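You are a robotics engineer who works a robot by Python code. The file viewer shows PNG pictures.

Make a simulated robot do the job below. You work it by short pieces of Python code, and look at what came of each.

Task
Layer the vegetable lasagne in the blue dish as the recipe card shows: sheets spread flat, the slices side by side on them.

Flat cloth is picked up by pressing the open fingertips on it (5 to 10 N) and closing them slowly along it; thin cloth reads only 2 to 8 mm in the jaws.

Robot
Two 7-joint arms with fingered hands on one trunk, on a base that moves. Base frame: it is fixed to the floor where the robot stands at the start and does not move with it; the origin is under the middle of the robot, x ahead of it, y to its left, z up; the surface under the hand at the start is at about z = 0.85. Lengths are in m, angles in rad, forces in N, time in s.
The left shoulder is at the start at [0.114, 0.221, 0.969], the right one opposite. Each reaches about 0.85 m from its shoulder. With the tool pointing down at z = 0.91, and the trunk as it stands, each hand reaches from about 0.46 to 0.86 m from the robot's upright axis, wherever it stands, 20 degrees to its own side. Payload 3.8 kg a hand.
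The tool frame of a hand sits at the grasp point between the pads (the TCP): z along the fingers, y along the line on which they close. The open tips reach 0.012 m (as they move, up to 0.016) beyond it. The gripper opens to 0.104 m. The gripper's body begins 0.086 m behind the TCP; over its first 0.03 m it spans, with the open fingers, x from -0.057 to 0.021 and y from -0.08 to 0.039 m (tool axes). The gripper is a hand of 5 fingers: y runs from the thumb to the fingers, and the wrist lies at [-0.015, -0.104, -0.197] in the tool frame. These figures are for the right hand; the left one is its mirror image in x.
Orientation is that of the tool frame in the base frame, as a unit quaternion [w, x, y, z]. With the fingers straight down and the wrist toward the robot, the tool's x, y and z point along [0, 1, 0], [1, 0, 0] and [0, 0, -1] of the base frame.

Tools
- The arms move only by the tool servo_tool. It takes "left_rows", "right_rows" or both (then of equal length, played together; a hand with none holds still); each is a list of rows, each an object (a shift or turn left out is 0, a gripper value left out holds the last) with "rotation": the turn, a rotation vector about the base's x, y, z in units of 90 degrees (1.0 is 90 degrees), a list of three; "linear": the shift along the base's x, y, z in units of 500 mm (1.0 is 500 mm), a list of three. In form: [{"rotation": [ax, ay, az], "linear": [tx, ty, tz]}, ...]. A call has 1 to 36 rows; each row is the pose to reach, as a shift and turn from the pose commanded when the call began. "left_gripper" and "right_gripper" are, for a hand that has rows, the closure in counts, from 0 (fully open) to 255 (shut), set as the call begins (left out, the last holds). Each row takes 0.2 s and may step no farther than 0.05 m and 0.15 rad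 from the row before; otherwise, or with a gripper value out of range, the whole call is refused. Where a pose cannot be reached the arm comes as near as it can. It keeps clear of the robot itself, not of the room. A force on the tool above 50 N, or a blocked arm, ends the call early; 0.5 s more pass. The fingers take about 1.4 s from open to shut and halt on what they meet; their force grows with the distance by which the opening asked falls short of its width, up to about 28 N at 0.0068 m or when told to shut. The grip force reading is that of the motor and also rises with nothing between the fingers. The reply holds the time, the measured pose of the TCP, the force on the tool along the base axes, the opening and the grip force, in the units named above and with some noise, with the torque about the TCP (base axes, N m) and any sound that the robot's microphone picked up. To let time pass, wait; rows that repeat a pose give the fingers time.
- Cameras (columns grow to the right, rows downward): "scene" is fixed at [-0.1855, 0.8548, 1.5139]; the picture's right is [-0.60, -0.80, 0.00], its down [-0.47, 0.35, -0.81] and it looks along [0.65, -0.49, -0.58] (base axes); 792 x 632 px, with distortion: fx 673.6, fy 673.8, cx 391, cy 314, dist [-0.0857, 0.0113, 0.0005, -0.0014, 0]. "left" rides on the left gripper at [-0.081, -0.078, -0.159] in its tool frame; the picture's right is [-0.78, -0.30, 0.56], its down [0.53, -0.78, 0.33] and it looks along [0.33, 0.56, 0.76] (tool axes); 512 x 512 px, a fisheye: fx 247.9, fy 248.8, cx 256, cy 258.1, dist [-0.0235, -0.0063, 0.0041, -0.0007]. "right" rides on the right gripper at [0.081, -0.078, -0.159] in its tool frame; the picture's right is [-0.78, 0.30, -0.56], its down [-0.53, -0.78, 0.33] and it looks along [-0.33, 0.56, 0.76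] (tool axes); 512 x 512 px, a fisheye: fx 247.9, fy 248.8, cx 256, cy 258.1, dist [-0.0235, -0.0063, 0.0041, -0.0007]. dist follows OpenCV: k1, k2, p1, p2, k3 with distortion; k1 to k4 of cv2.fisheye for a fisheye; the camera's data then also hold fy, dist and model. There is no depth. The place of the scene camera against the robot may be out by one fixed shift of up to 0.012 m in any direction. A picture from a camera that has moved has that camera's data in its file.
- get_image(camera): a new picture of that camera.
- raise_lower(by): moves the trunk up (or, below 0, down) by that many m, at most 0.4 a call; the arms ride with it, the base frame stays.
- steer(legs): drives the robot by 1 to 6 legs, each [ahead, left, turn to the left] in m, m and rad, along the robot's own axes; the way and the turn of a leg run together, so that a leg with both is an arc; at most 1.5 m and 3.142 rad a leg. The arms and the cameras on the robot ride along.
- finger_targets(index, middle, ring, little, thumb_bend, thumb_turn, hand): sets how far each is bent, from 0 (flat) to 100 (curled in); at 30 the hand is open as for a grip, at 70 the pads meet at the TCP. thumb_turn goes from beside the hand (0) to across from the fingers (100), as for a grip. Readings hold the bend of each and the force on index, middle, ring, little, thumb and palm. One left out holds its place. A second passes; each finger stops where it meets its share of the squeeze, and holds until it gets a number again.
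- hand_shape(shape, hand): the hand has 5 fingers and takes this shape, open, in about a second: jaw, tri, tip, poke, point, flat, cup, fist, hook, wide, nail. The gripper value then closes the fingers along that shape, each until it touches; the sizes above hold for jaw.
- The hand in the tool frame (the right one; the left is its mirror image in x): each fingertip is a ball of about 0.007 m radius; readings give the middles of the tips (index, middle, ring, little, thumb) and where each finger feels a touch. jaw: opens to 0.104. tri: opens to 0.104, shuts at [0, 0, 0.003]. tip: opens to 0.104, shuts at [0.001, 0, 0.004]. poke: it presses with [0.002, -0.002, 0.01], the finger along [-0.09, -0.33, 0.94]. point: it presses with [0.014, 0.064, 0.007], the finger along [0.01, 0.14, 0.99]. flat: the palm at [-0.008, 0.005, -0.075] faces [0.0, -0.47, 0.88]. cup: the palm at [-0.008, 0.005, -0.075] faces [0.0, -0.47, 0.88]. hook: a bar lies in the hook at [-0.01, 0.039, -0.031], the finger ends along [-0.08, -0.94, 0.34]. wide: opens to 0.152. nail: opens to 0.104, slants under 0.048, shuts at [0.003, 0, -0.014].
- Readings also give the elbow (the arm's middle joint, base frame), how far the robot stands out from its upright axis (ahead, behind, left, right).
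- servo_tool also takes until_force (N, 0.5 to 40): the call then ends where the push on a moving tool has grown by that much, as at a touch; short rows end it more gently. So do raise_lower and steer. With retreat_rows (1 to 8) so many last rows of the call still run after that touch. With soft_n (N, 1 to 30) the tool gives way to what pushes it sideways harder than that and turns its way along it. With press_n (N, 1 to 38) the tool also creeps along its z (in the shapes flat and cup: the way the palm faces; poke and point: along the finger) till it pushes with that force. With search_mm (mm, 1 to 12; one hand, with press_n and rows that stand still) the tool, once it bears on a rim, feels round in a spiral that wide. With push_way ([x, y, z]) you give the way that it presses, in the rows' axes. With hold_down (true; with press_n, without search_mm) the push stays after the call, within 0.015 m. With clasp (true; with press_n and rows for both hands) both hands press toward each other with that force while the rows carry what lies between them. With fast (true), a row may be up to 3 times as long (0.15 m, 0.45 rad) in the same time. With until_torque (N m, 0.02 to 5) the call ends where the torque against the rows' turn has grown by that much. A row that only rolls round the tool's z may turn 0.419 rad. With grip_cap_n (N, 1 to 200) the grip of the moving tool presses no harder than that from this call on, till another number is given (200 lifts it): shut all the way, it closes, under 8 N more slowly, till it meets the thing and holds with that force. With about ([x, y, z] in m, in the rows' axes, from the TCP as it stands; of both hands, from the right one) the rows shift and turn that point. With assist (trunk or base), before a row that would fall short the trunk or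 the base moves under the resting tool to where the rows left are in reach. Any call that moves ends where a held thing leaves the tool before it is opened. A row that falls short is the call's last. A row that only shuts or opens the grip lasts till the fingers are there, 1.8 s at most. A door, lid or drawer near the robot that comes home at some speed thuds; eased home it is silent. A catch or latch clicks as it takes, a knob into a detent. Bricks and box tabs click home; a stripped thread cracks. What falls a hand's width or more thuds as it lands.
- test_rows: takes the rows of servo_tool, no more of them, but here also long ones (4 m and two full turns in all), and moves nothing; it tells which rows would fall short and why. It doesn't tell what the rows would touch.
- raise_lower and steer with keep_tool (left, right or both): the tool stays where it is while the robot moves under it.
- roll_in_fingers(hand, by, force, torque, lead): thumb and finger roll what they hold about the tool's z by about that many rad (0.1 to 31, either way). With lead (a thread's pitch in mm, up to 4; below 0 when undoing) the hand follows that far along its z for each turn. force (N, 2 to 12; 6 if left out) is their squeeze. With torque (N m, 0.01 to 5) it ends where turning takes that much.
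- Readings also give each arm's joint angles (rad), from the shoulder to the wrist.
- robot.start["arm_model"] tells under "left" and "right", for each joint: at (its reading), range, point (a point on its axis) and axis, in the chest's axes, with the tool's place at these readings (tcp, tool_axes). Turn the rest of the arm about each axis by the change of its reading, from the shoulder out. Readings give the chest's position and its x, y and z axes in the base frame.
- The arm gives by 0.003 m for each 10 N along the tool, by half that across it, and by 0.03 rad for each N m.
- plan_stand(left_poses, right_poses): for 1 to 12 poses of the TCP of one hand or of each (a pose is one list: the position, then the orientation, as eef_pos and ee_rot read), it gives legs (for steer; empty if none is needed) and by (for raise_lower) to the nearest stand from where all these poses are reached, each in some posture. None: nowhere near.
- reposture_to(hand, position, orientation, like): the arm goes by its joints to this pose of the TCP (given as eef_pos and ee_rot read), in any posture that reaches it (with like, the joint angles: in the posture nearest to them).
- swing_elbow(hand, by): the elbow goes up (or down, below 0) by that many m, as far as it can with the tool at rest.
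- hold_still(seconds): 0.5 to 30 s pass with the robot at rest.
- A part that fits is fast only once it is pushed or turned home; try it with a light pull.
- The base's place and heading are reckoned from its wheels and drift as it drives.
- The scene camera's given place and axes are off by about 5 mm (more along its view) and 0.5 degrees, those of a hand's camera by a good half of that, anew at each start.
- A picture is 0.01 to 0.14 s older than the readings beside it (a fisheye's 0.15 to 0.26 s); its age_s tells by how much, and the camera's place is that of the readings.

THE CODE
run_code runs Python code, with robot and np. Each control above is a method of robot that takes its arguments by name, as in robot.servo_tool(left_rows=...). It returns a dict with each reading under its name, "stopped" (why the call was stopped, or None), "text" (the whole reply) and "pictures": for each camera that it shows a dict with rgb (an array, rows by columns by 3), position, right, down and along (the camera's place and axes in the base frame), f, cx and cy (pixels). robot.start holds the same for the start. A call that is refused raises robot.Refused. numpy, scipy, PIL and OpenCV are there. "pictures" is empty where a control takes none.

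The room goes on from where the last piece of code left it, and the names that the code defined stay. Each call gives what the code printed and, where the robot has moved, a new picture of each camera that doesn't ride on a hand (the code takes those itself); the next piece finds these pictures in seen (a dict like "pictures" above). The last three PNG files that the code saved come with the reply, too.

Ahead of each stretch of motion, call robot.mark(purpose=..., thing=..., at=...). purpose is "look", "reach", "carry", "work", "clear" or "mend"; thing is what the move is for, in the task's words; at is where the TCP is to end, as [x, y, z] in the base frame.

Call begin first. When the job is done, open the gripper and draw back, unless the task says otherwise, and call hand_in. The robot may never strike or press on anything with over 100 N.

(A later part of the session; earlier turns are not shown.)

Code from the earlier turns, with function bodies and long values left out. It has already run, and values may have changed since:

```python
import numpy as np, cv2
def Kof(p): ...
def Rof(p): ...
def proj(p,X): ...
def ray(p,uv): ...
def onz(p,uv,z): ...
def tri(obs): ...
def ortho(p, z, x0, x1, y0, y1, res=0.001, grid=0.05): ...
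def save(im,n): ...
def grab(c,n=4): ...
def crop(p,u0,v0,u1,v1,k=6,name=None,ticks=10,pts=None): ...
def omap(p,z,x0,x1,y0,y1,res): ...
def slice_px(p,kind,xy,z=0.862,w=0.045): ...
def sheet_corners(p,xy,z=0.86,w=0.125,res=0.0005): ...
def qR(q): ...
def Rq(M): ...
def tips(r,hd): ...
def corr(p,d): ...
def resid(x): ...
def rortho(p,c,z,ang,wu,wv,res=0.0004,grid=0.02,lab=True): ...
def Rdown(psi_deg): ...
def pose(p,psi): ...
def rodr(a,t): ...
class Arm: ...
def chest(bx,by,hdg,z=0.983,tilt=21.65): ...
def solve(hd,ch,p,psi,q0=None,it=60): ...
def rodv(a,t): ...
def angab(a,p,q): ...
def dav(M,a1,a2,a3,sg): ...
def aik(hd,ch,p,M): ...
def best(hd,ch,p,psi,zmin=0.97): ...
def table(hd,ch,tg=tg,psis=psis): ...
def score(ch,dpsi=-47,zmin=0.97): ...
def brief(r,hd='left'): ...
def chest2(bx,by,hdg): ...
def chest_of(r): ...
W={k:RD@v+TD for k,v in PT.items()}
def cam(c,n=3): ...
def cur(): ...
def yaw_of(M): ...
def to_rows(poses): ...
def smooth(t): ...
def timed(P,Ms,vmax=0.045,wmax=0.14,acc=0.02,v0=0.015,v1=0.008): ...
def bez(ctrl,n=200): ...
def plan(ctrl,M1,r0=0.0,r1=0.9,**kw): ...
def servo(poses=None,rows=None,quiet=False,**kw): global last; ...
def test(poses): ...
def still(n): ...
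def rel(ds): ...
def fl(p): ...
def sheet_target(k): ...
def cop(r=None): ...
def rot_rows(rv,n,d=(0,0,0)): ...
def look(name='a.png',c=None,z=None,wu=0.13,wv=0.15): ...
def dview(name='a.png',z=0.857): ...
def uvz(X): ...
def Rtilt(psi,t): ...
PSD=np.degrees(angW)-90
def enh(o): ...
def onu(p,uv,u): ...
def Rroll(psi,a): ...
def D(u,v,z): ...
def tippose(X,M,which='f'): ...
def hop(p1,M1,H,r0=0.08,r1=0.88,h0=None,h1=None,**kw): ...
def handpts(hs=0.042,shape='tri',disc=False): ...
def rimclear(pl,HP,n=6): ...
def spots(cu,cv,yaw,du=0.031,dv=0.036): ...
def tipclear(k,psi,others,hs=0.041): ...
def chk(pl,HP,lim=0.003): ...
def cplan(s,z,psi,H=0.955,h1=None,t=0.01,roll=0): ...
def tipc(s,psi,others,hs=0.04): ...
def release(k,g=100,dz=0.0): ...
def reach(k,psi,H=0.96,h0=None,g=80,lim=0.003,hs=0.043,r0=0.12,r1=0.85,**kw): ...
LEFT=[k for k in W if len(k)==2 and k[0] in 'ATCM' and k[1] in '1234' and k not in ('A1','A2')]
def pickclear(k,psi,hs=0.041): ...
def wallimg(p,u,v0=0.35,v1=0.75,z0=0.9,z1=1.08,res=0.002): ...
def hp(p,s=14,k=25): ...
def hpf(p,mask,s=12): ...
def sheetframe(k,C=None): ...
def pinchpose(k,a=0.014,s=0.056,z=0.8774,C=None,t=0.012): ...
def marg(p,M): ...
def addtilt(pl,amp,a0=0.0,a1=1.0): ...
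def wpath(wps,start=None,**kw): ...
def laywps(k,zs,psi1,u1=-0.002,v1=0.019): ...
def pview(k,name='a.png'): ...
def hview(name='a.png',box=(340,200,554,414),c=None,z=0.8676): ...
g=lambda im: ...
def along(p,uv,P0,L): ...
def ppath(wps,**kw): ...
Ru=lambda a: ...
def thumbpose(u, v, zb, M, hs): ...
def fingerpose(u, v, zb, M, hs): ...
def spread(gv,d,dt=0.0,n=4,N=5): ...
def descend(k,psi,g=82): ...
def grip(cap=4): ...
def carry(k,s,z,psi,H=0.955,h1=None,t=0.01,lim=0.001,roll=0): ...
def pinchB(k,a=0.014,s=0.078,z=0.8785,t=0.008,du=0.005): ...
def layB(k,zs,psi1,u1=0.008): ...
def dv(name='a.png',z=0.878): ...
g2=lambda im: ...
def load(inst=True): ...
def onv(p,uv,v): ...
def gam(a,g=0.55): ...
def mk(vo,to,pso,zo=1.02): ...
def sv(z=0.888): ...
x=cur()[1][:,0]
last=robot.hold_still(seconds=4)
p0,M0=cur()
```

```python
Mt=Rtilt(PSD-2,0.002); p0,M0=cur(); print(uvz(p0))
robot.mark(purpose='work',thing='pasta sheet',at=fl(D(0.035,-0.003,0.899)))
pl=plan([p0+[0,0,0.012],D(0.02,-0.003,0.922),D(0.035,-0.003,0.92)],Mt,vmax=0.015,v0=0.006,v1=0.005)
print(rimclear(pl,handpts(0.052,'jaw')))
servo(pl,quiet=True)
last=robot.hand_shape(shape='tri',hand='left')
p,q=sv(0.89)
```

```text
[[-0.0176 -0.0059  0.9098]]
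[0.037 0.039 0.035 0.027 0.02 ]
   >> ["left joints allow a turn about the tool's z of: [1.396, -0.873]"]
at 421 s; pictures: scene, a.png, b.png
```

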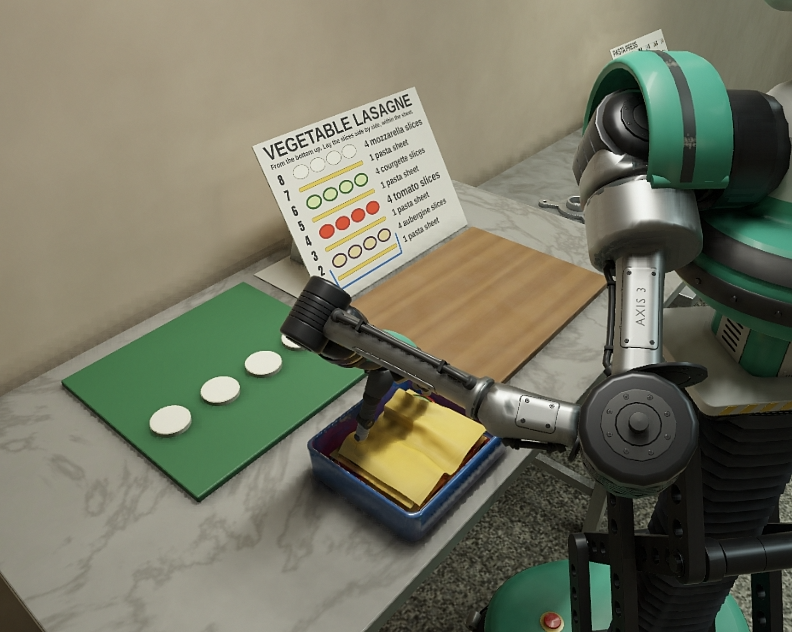

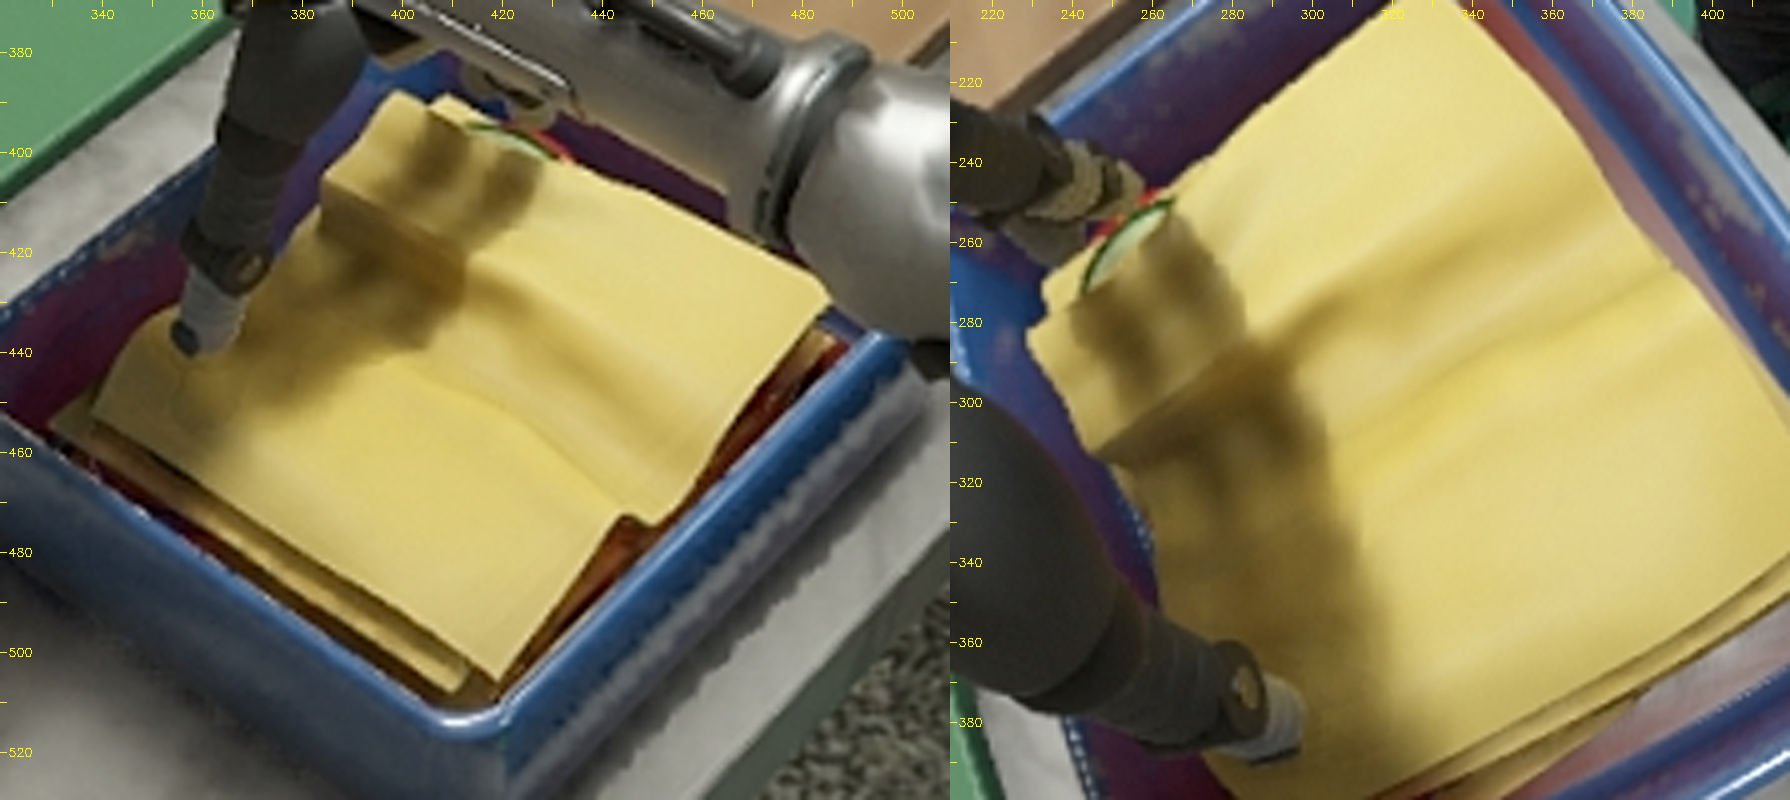

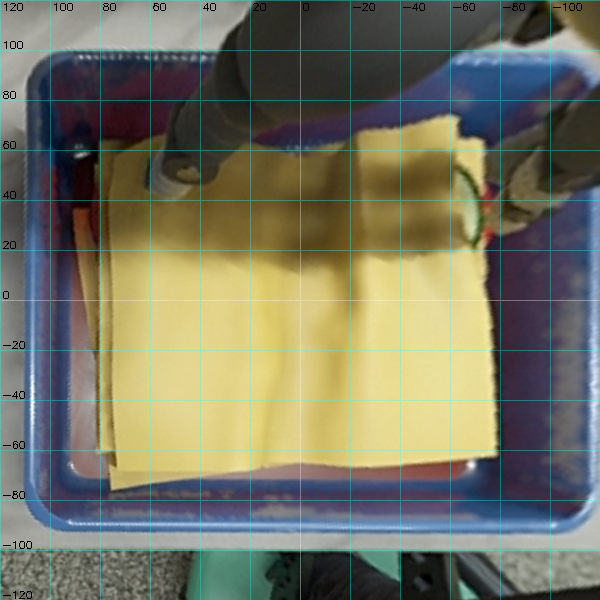

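```python
Mt=Rtilt(PSD-2,0.002)
pl=[(D(0.036,-0.003,z),Mt) for z in (0.917,0.913,0.909,0.905,0.903,0.9025)]
print(rimclear(pl,handpts(0.04)))
servo(pl,left_gripper=103,quiet=True); load()
servo(rows=still(4),press_n=2.6,push_way=[0,0,-1],quiet=True); load(); print(last['left_bend'],last['left_fingertips'])
p,q=sv()
```

```text
[0.033 0.03  0.026 0.023 0.022 0.021]
   >> ["left joints allow a turn about the tool's z of: [1.745, -0.873]"]
   N 0.6 (mean nan) fingers 0.1 thumb 0.5  Fv -1.0 tilt -0.004 [[0.0259, -0.0412, 0.897], [0.043, -0.0434, 0.8977], [0.0369, 0.0349, 0.8979]]
   >> ["left joints allow a turn about the tool's z of: [1.745, -0.873]"]
   N 1.9 (mean 2.3) fingers 1.4 thumb 0.5  Fv -1.1 tilt -0.002 [[0.0253, -0.0419, 0.8963], [0.0422, -0.0435, 0.8968], [0.0362, 0.0342, 0.8971]]
[46.0, 46.0, 95.0, 96.0, 46.0, 99.0] [[-0.0084, 0.0377, 0.0044], [0.0086, 0.0386, 0.0039], [0.0255, -0.0077, -0.0553], [0.0364, -0.0082, -0.0615], [-0.0007, -0.0388, 0.0038]]
at 424 s; pictures: scene, a.png, b.png
```

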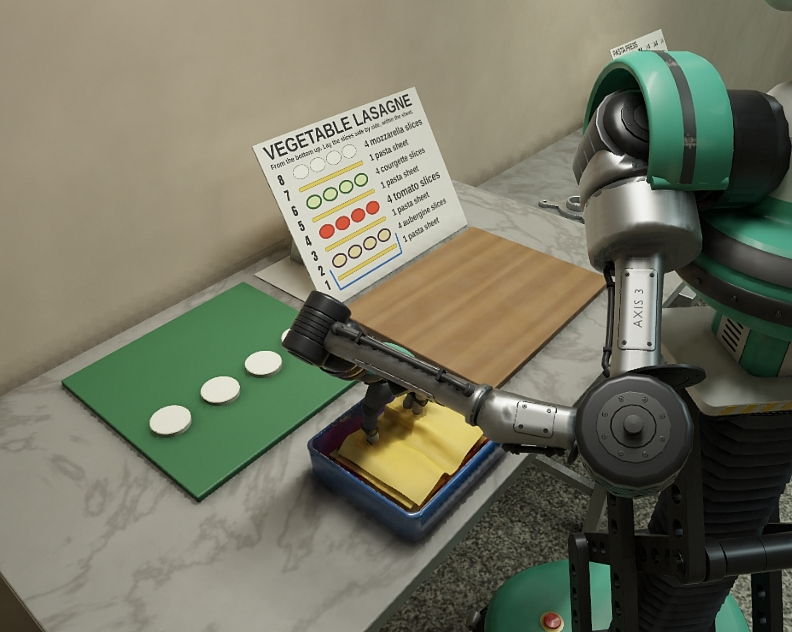

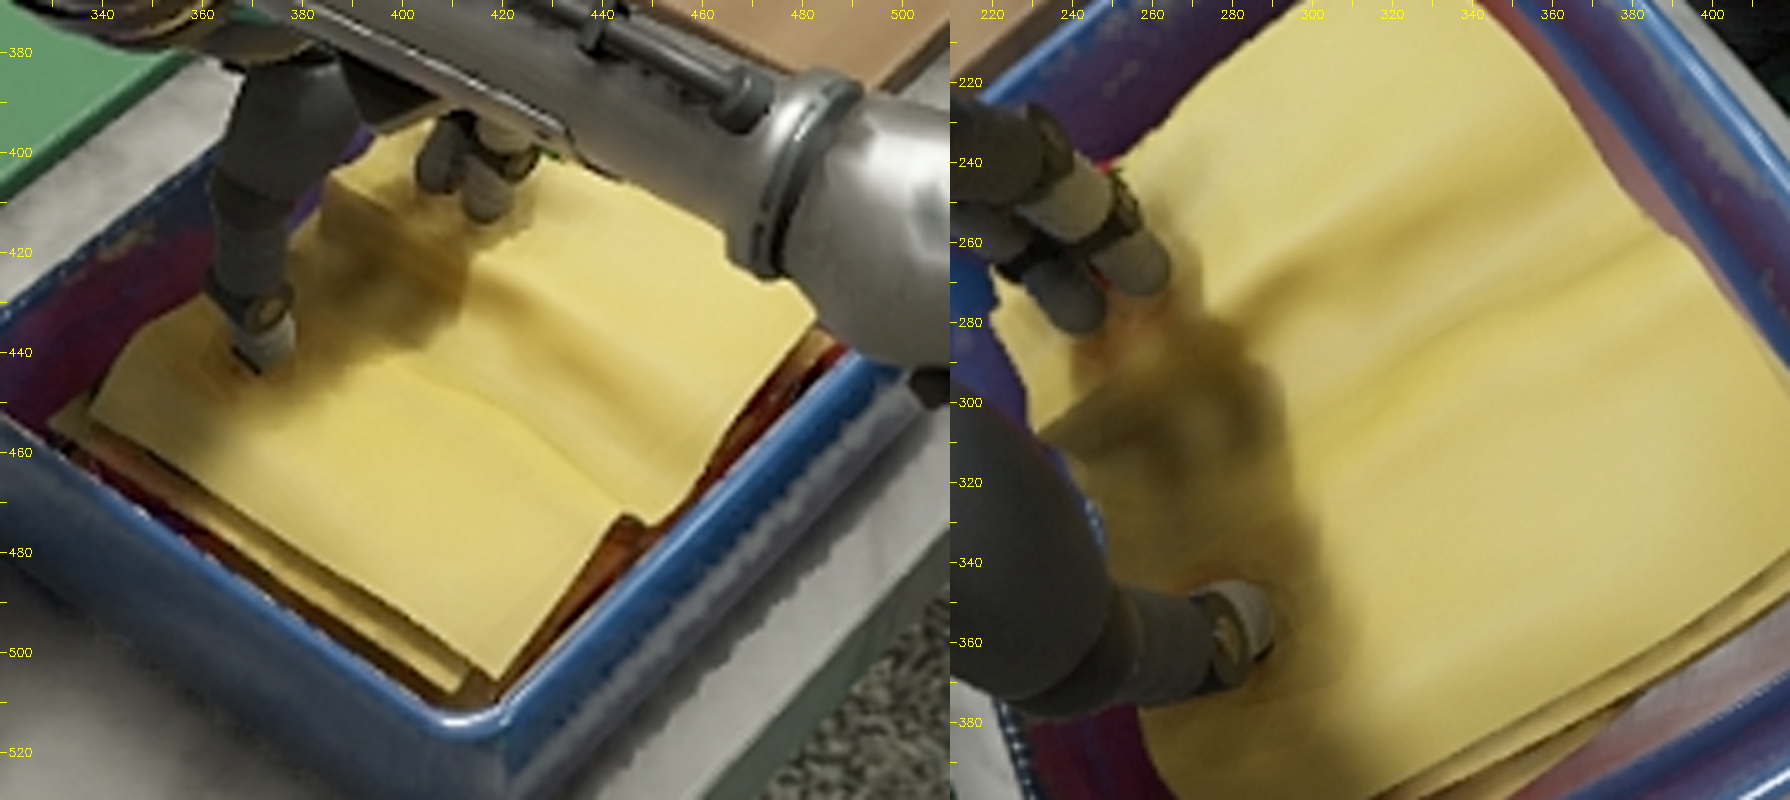

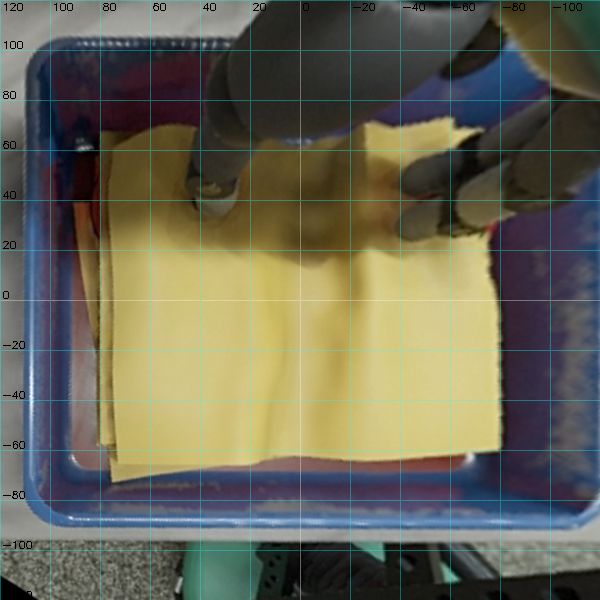

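```python
last=robot.finger_targets(index=33,middle=33,hand='left'); load(); print(last['left_bend'],last['left_fingertips'],last['left_grasp_force'])
p,q=sv()
```

```text
N 3.3 (mean 3.2) fingers 2.8 thumb 0.5  Fv 1.3 tilt 0.002 [[0.027, -0.0534, 0.8962], [0.0433, -0.0597, 0.8968], [0.0358, 0.0347, 0.8971]]
[35.0, 33.0, 95.0, 96.0, 45.0, 99.0] [[-0.0059, 0.0496, 0.0049], [0.0107, 0.0552, 0.0043], [0.0255, -0.0077, -0.0553], [0.0364, -0.0082, -0.0615], [-0.0007, -0.0388, 0.0038]] 0.0
at 425 s; pictures: scene, a.png, b.png
```

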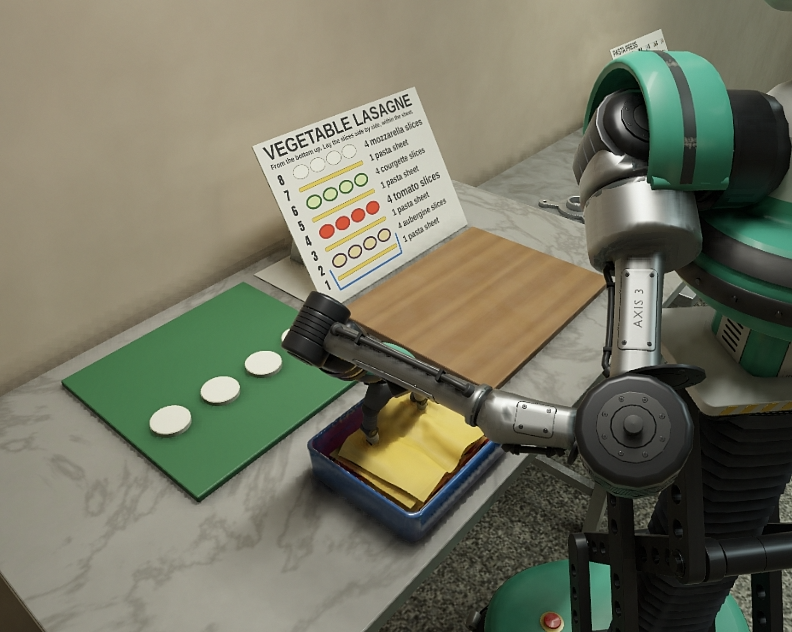

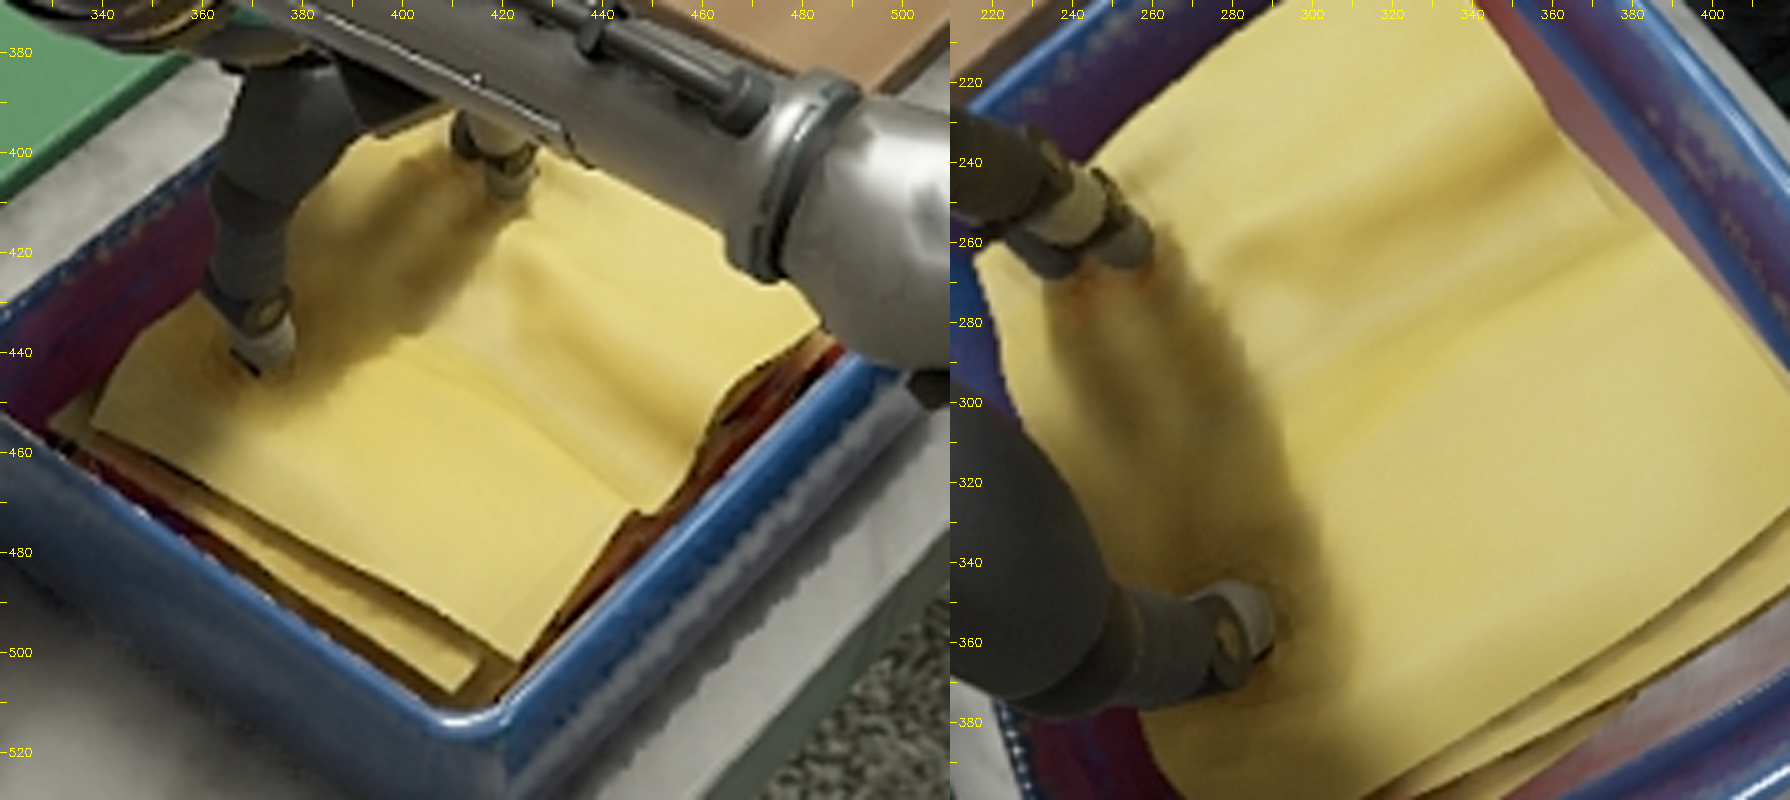

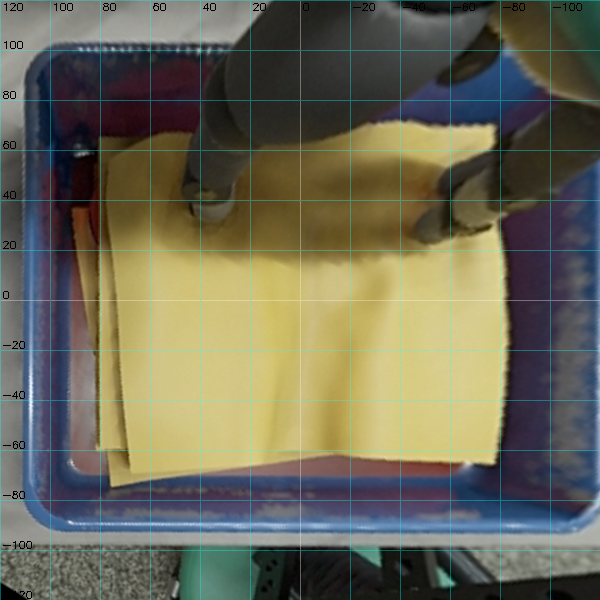

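```python
last=robot.finger_targets(thumb_bend=38,hand='left'); load(); print(last['left_bend'],last['left_fingertips'],last['left_grasp_force'])
p,q=sv()
```

```text
N 1.9 (mean 2.1) fingers 1.3 thumb 0.6  Fv -0.4 tilt -0.000 [[0.0268, -0.0588, 0.8968], [0.0434, -0.06, 0.8963], [0.0381, 0.0439, 0.8979]]
[33.0, 33.0, 95.0, 96.0, 38.0, 99.0] [[-0.006, 0.0547, 0.0038], [0.0107, 0.0552, 0.0043], [0.0255, -0.0077, -0.0553], [0.0364, -0.0082, -0.0615], [0.0011, -0.0484, 0.0027]] 0.1
at 426 s; pictures: scene, a.png, b.png
```

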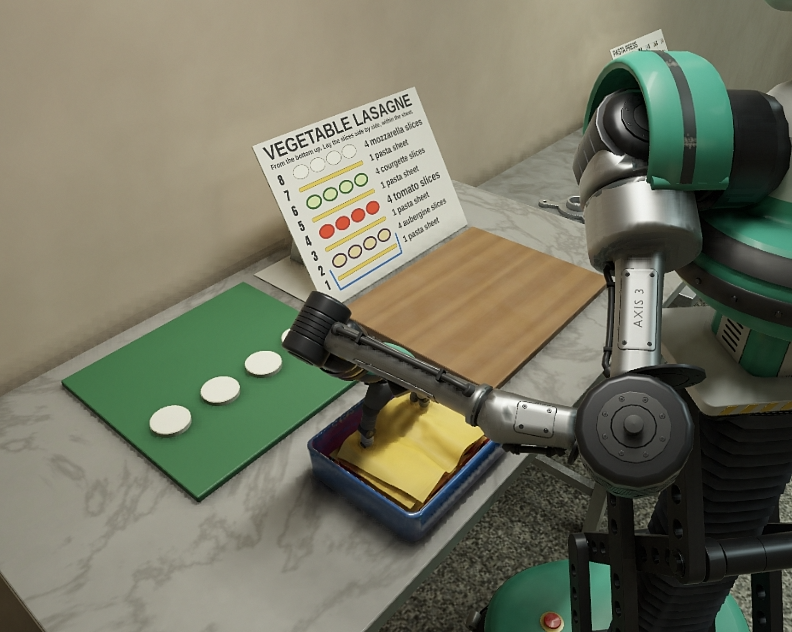

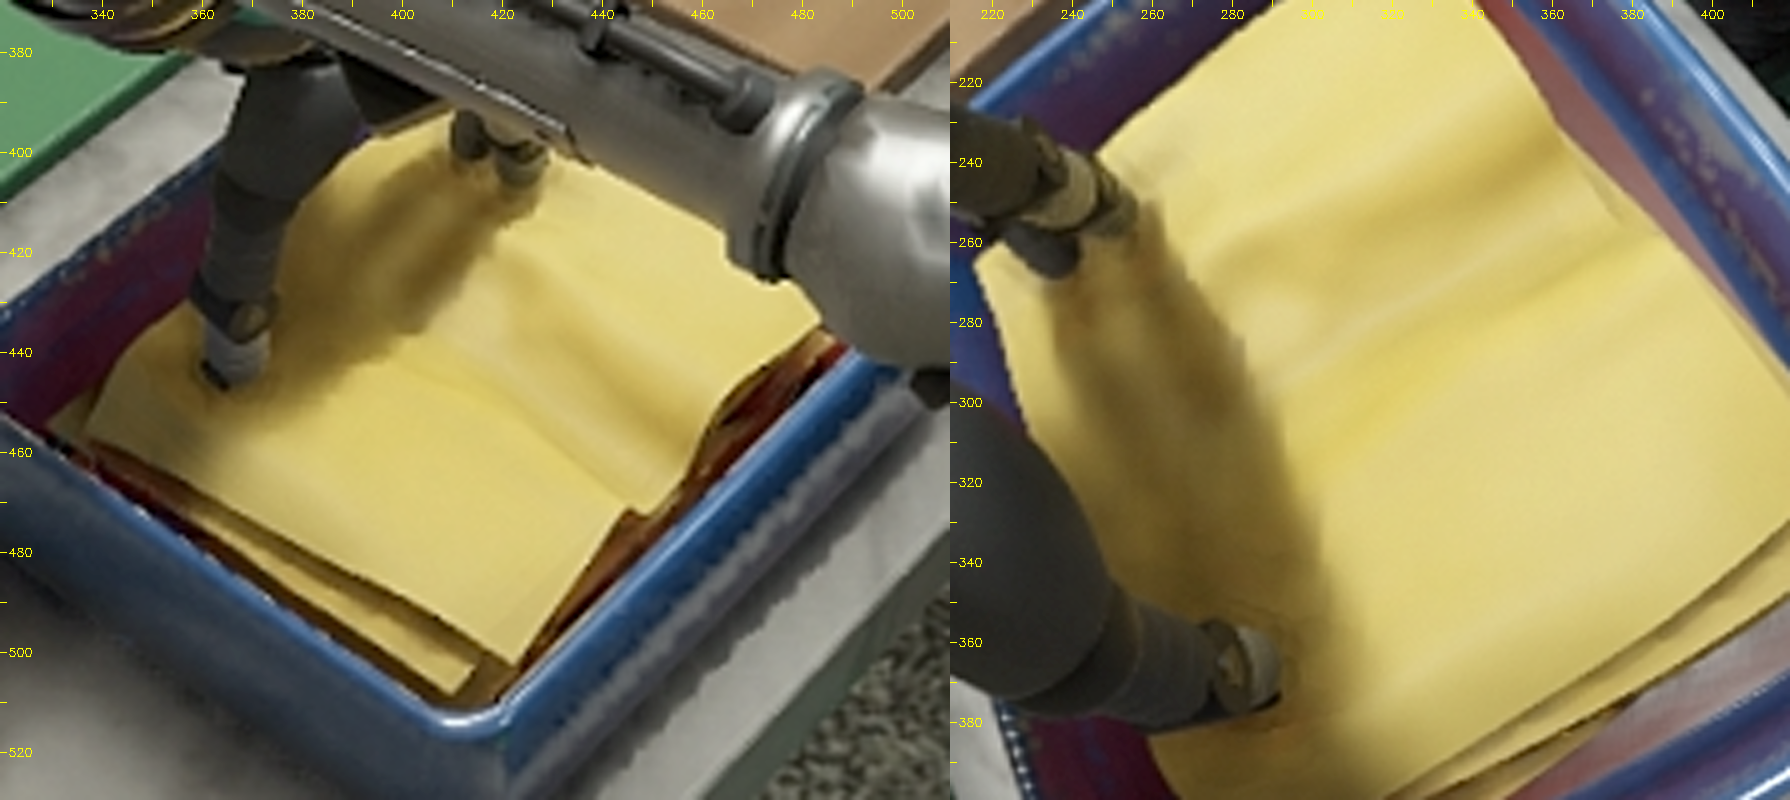

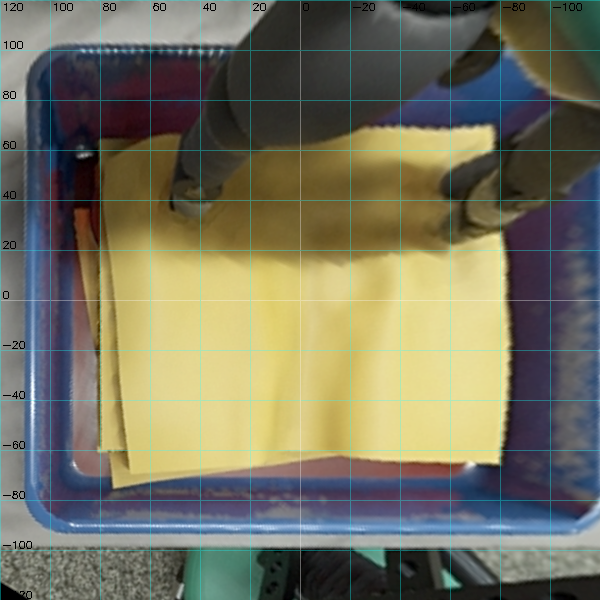

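```python
last=robot.hold_still(seconds=12); load()
p0,M0=cur()
robot.mark(purpose='clear',thing='pasta sheet',at=fl(p0+[0,0,0.02]))
servo(rows=rel([(0,0,0.003),(0,0,0.009),(0,0,0.02)]),quiet=True); print(uvz(cur()[0]))
import time
p,q=sv(0.89)
```

```text
N 2.9 (mean 2.5) fingers 1.8 thumb 1.1  Fv -0.2 tilt -0.000 [[0.0268, -0.0588, 0.8968], [0.0434, -0.06, 0.8963], [0.0381, 0.0439, 0.8979]]
   >> ["left joints allow a turn about the tool's z of: [1.571, -0.873]", 'stopped in row 3 (left hand): the held thing left the tool; the commanded pose is now the measured one']
[[ 0.0349 -0.0031  0.9086]]
at 439 s; pictures: scene, a.png, b.png
```

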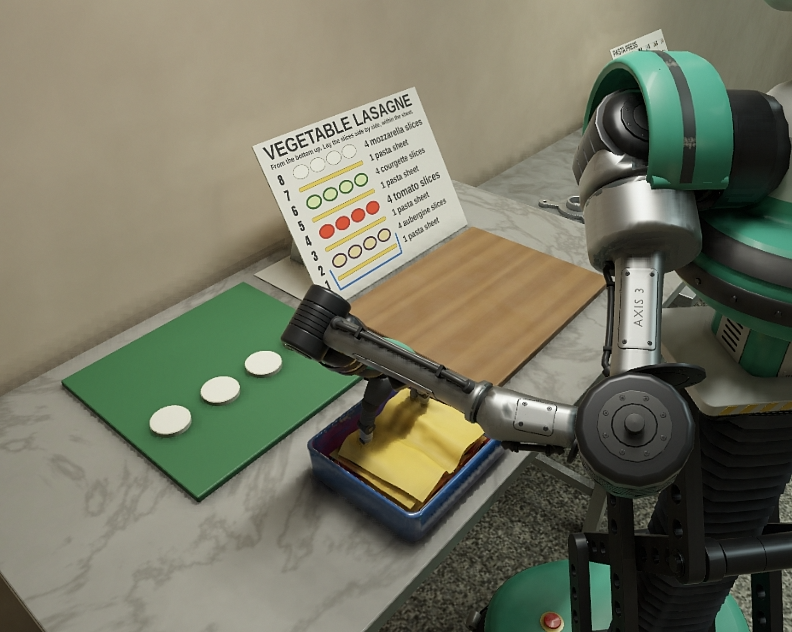

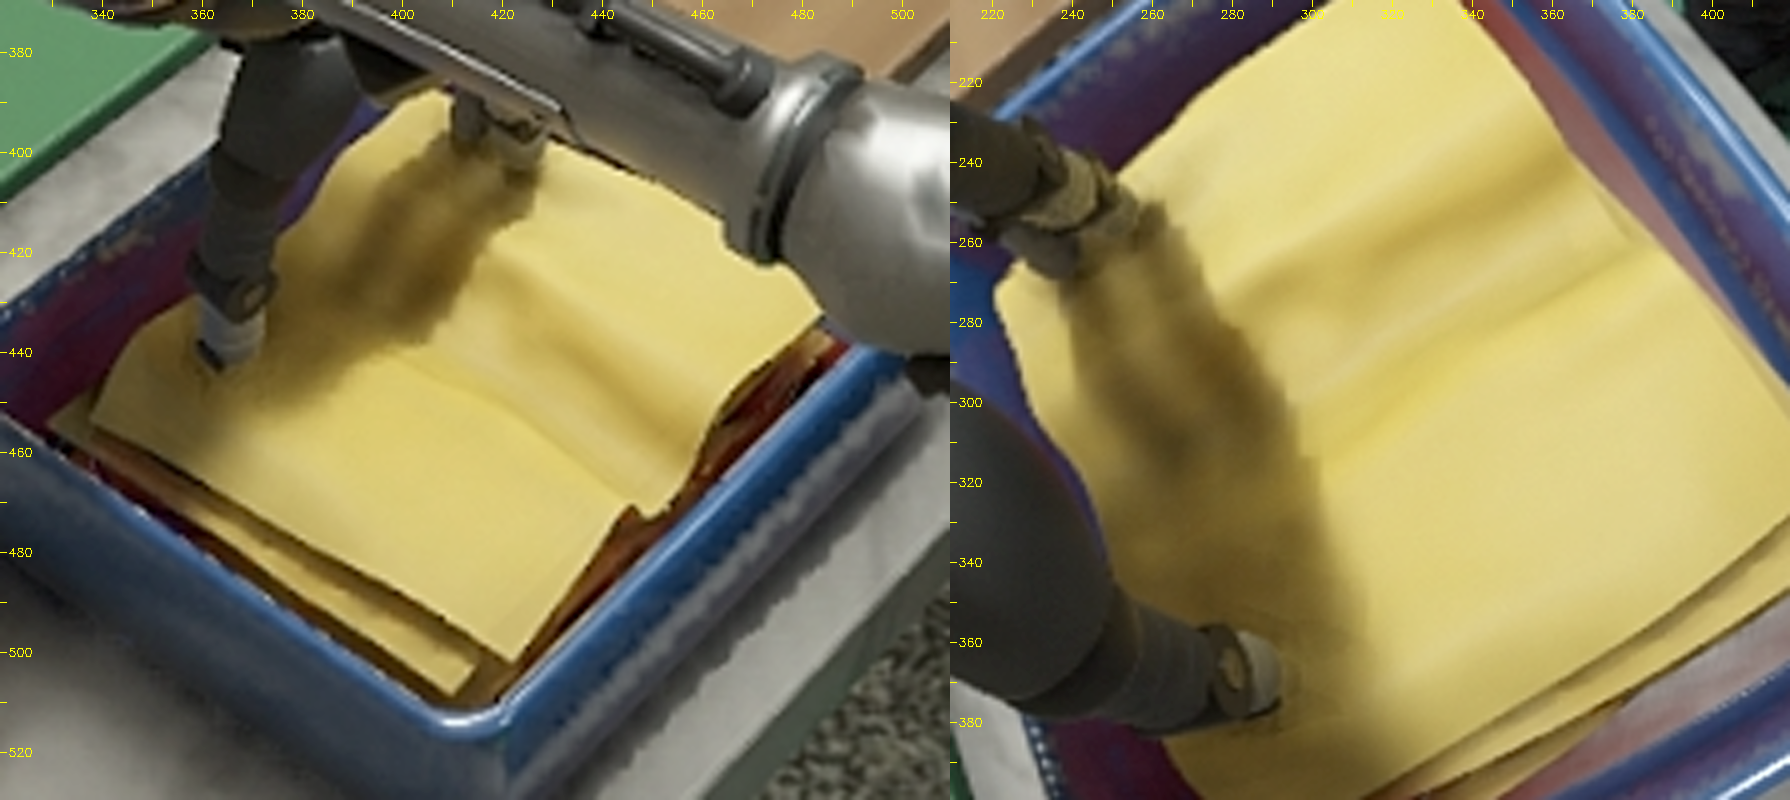

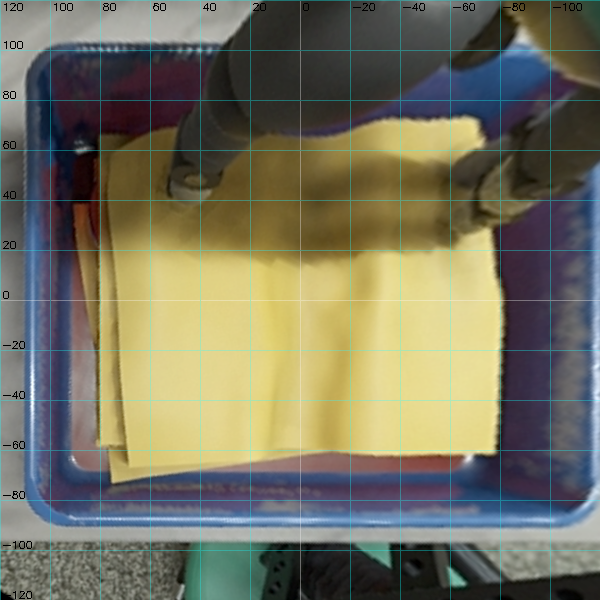

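```python
Mt=Rtilt(PSD-2,0.002); p0,M0=cur()
robot.mark(purpose='work',thing='pasta sheet',at=fl(D(-0.018,-0.005,0.899)))
pl=plan([p0+[0,0,0.008],D(0.008,-0.004,0.92),D(-0.018,-0.005,0.917),D(-0.018,-0.005,0.9018)],Mt,vmax=0.013,v0=0.006,v1=0.002,acc=0.012)
chk(pl,handpts(0.05))
servo(pl,left_gripper=110,quiet=True); load()
servo(rows=still(4),press_n=2.8,push_way=[0,0,-1],quiet=True); nf,nt=load(); print(last['left_bend'],last['left_fingertips'])
p,q=sv()
```

```text
rows 6 rim 0.027 every row is in reach
   >> ["left joints allow a turn about the tool's z of: [1.396, -0.524]"]
   N -0.6 (mean nan) fingers -0.1 thumb -0.5  Fv 0.5 tilt 0.000 [[-0.0258, -0.0394, 0.8987], [-0.0101, -0.0404, 0.8983], [-0.016, 0.0329, 0.8996]]
   >> ["left joints allow a turn about the tool's z of: [1.396, -0.524]"]
   N 2.2 (mean 2.1) fingers 1.4 thumb 0.8  Fv 0.2 tilt 0.003 [[-0.0265, -0.042, 0.8967], [-0.0107, -0.0417, 0.8964], [-0.0166, 0.0316, 0.8974]]
[47.0, 47.0, 95.0, 96.0, 47.0, 100.0] [[-0.0076, 0.037, 0.0037], [0.0082, 0.0362, 0.0042], [0.0243, -0.0071, -0.0554], [0.0364, -0.0082, -0.0615], [0.0, -0.0369, 0.0029]]
at 442 s; pictures: scene, a.png, b.png
```

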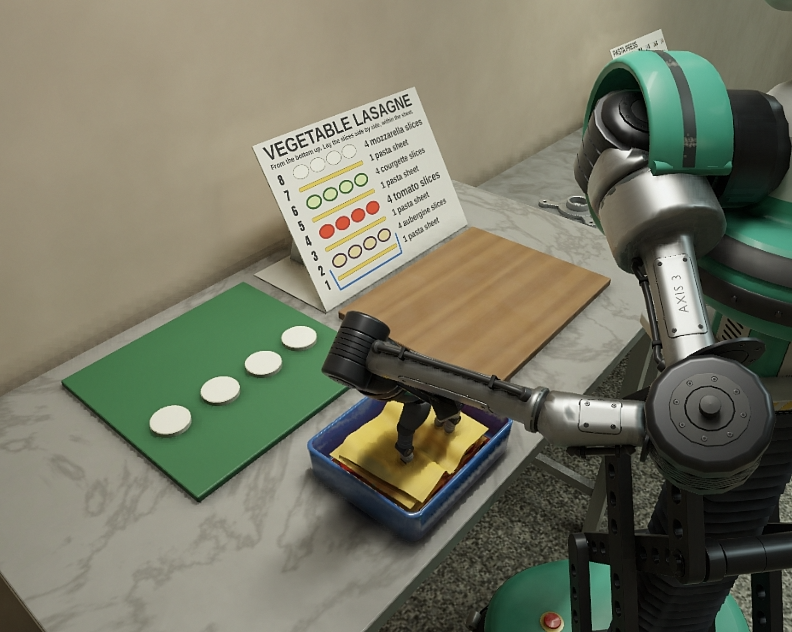

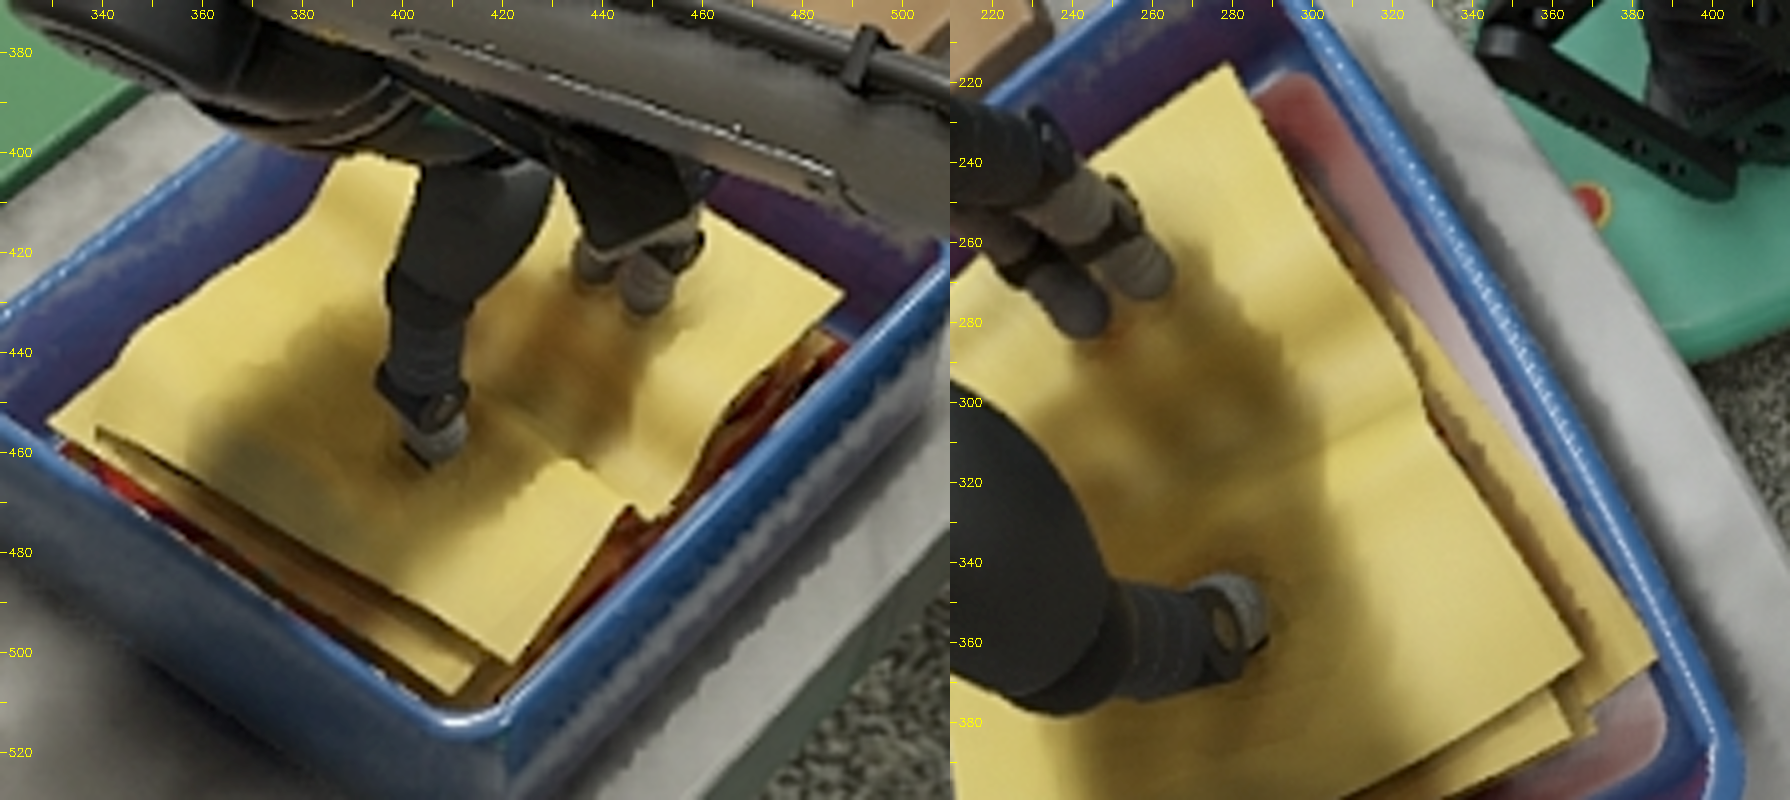

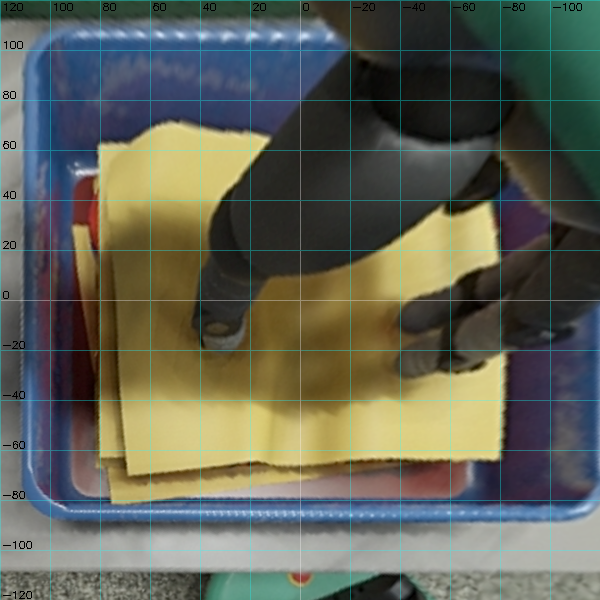

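```python
last=robot.finger_targets(thumb_bend=38,index=44,middle=44,hand='left'); load(); print(last['left_bend'],last['left_fingertips'],last['left_grasp_force'])
p,q=sv()
```

```text
N 2.8 (mean 2.8) fingers 2.2 thumb 0.6  Fv 0.8 tilt 0.003 [[-0.0266, -0.0444, 0.8959], [-0.008, -0.0459, 0.8966], [-0.0161, 0.044, 0.8983]]
[45.0, 45.0, 95.0, 96.0, 37.0, 99.0] [[-0.0073, 0.0395, 0.0045], [0.0114, 0.0404, 0.0039], [0.0243, -0.0071, -0.0554], [0.0364, -0.0082, -0.0615], [0.0003, -0.0492, 0.0019]] 0.1
at 443 s; pictures: scene, a.png, b.png
```

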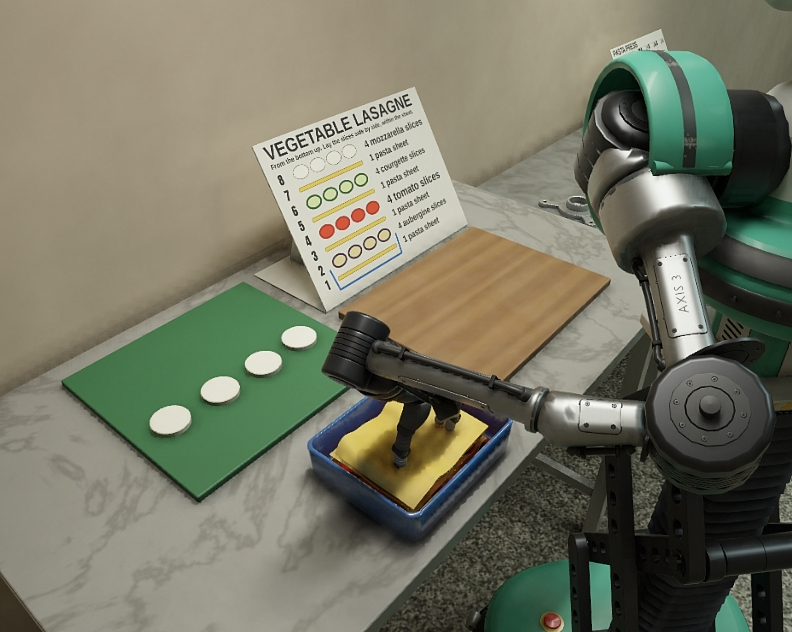

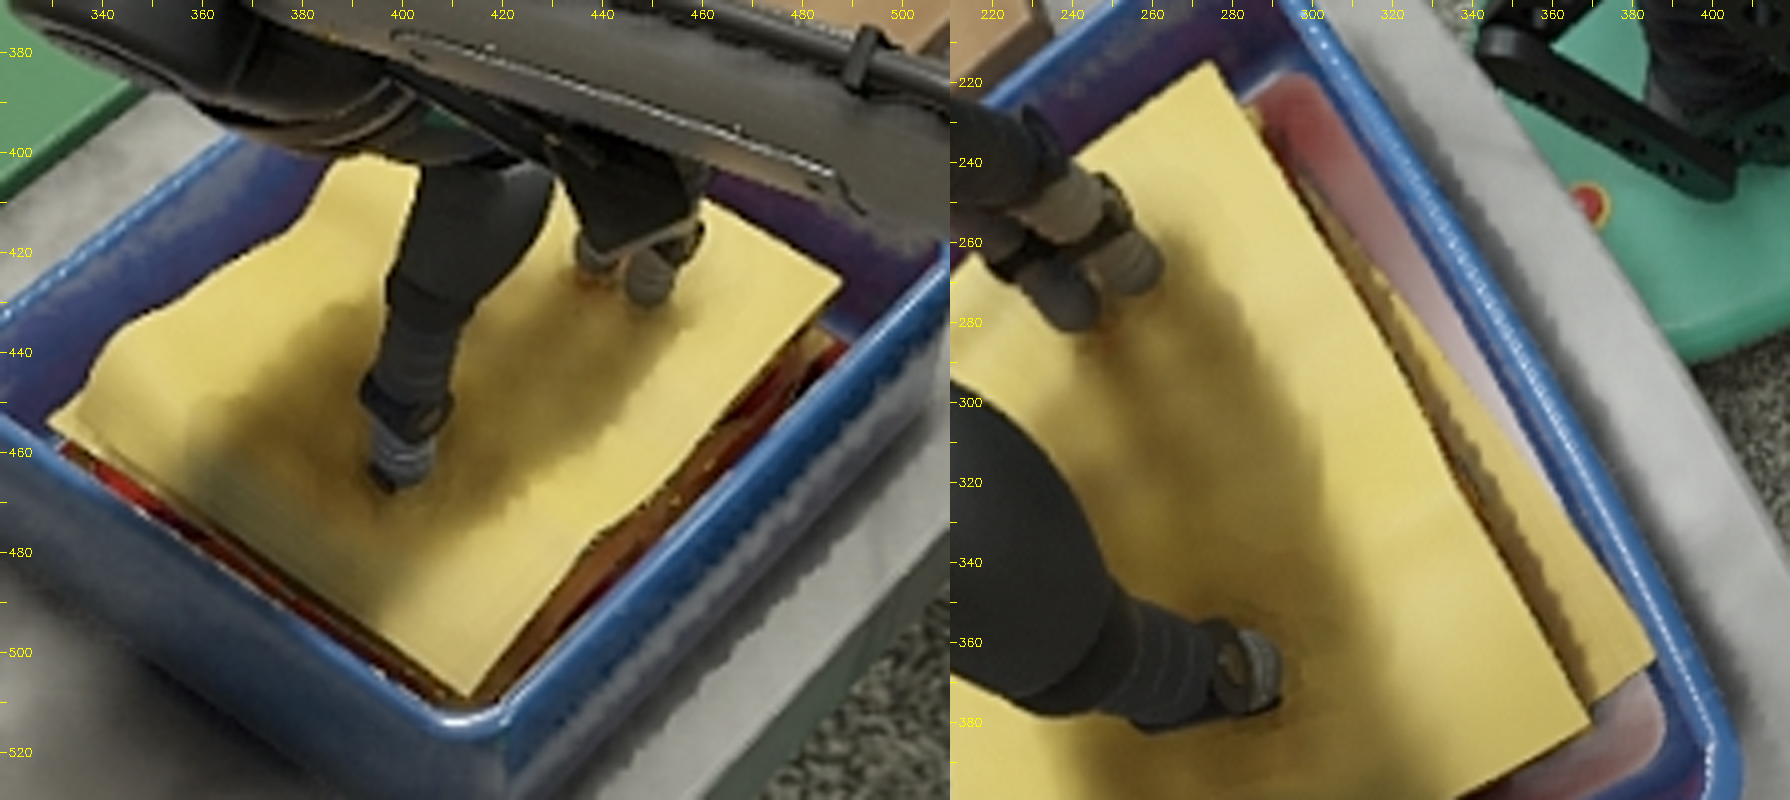

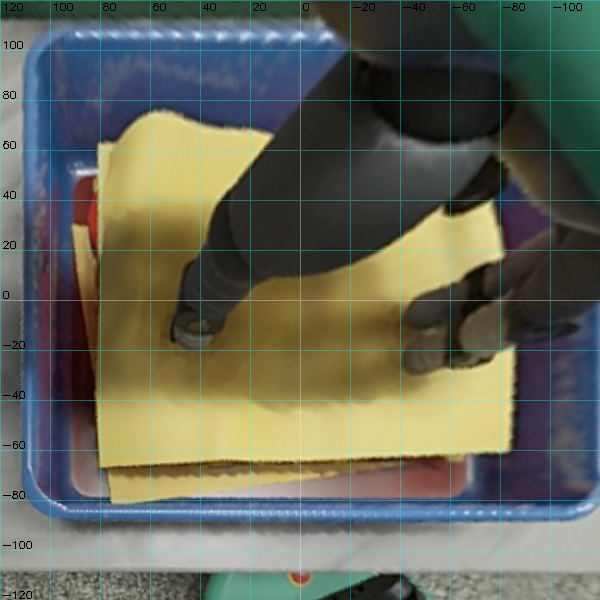

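```python
last=robot.hold_still(seconds=20); load()
p0,M0=cur()
robot.mark(purpose='clear',thing='pasta sheet',at=fl(p0+[0,0,0.01]))
servo(rows=rel([(0,0,0.003),(0,0,0.009)]),quiet=True); print(uvz(cur()[0]))
p,q=sv(0.89)
print({k:uvz(W[k])[0] for k in LEFT})
```

```text
N 2.5 (mean 2.8) fingers 2.0 thumb 0.5  Fv 1.3 tilt 0.003 [[-0.0267, -0.0443, 0.8959], [-0.008, -0.0459, 0.8966], [-0.016, 0.044, 0.8983]]
   >> ["left joints allow a turn about the tool's z of: [1.222, -0.698]", 'stopped in row 2 (left hand): the held thing left the tool; the commanded pose is now the measured one']
[[-0.0187 -0.005   0.9055]]
{'M1': array([ 0.2888, -0.075 ,  0.8706]), 'M2': array([0.2835, 0.0045, 0.8706]), 'M3': array([0.2849, 0.0854, 0.8707]), 'M4': array([0.2878, 0.1696, 0.8707])}
at 464 s; pictures: scene, a.png, b.png
```

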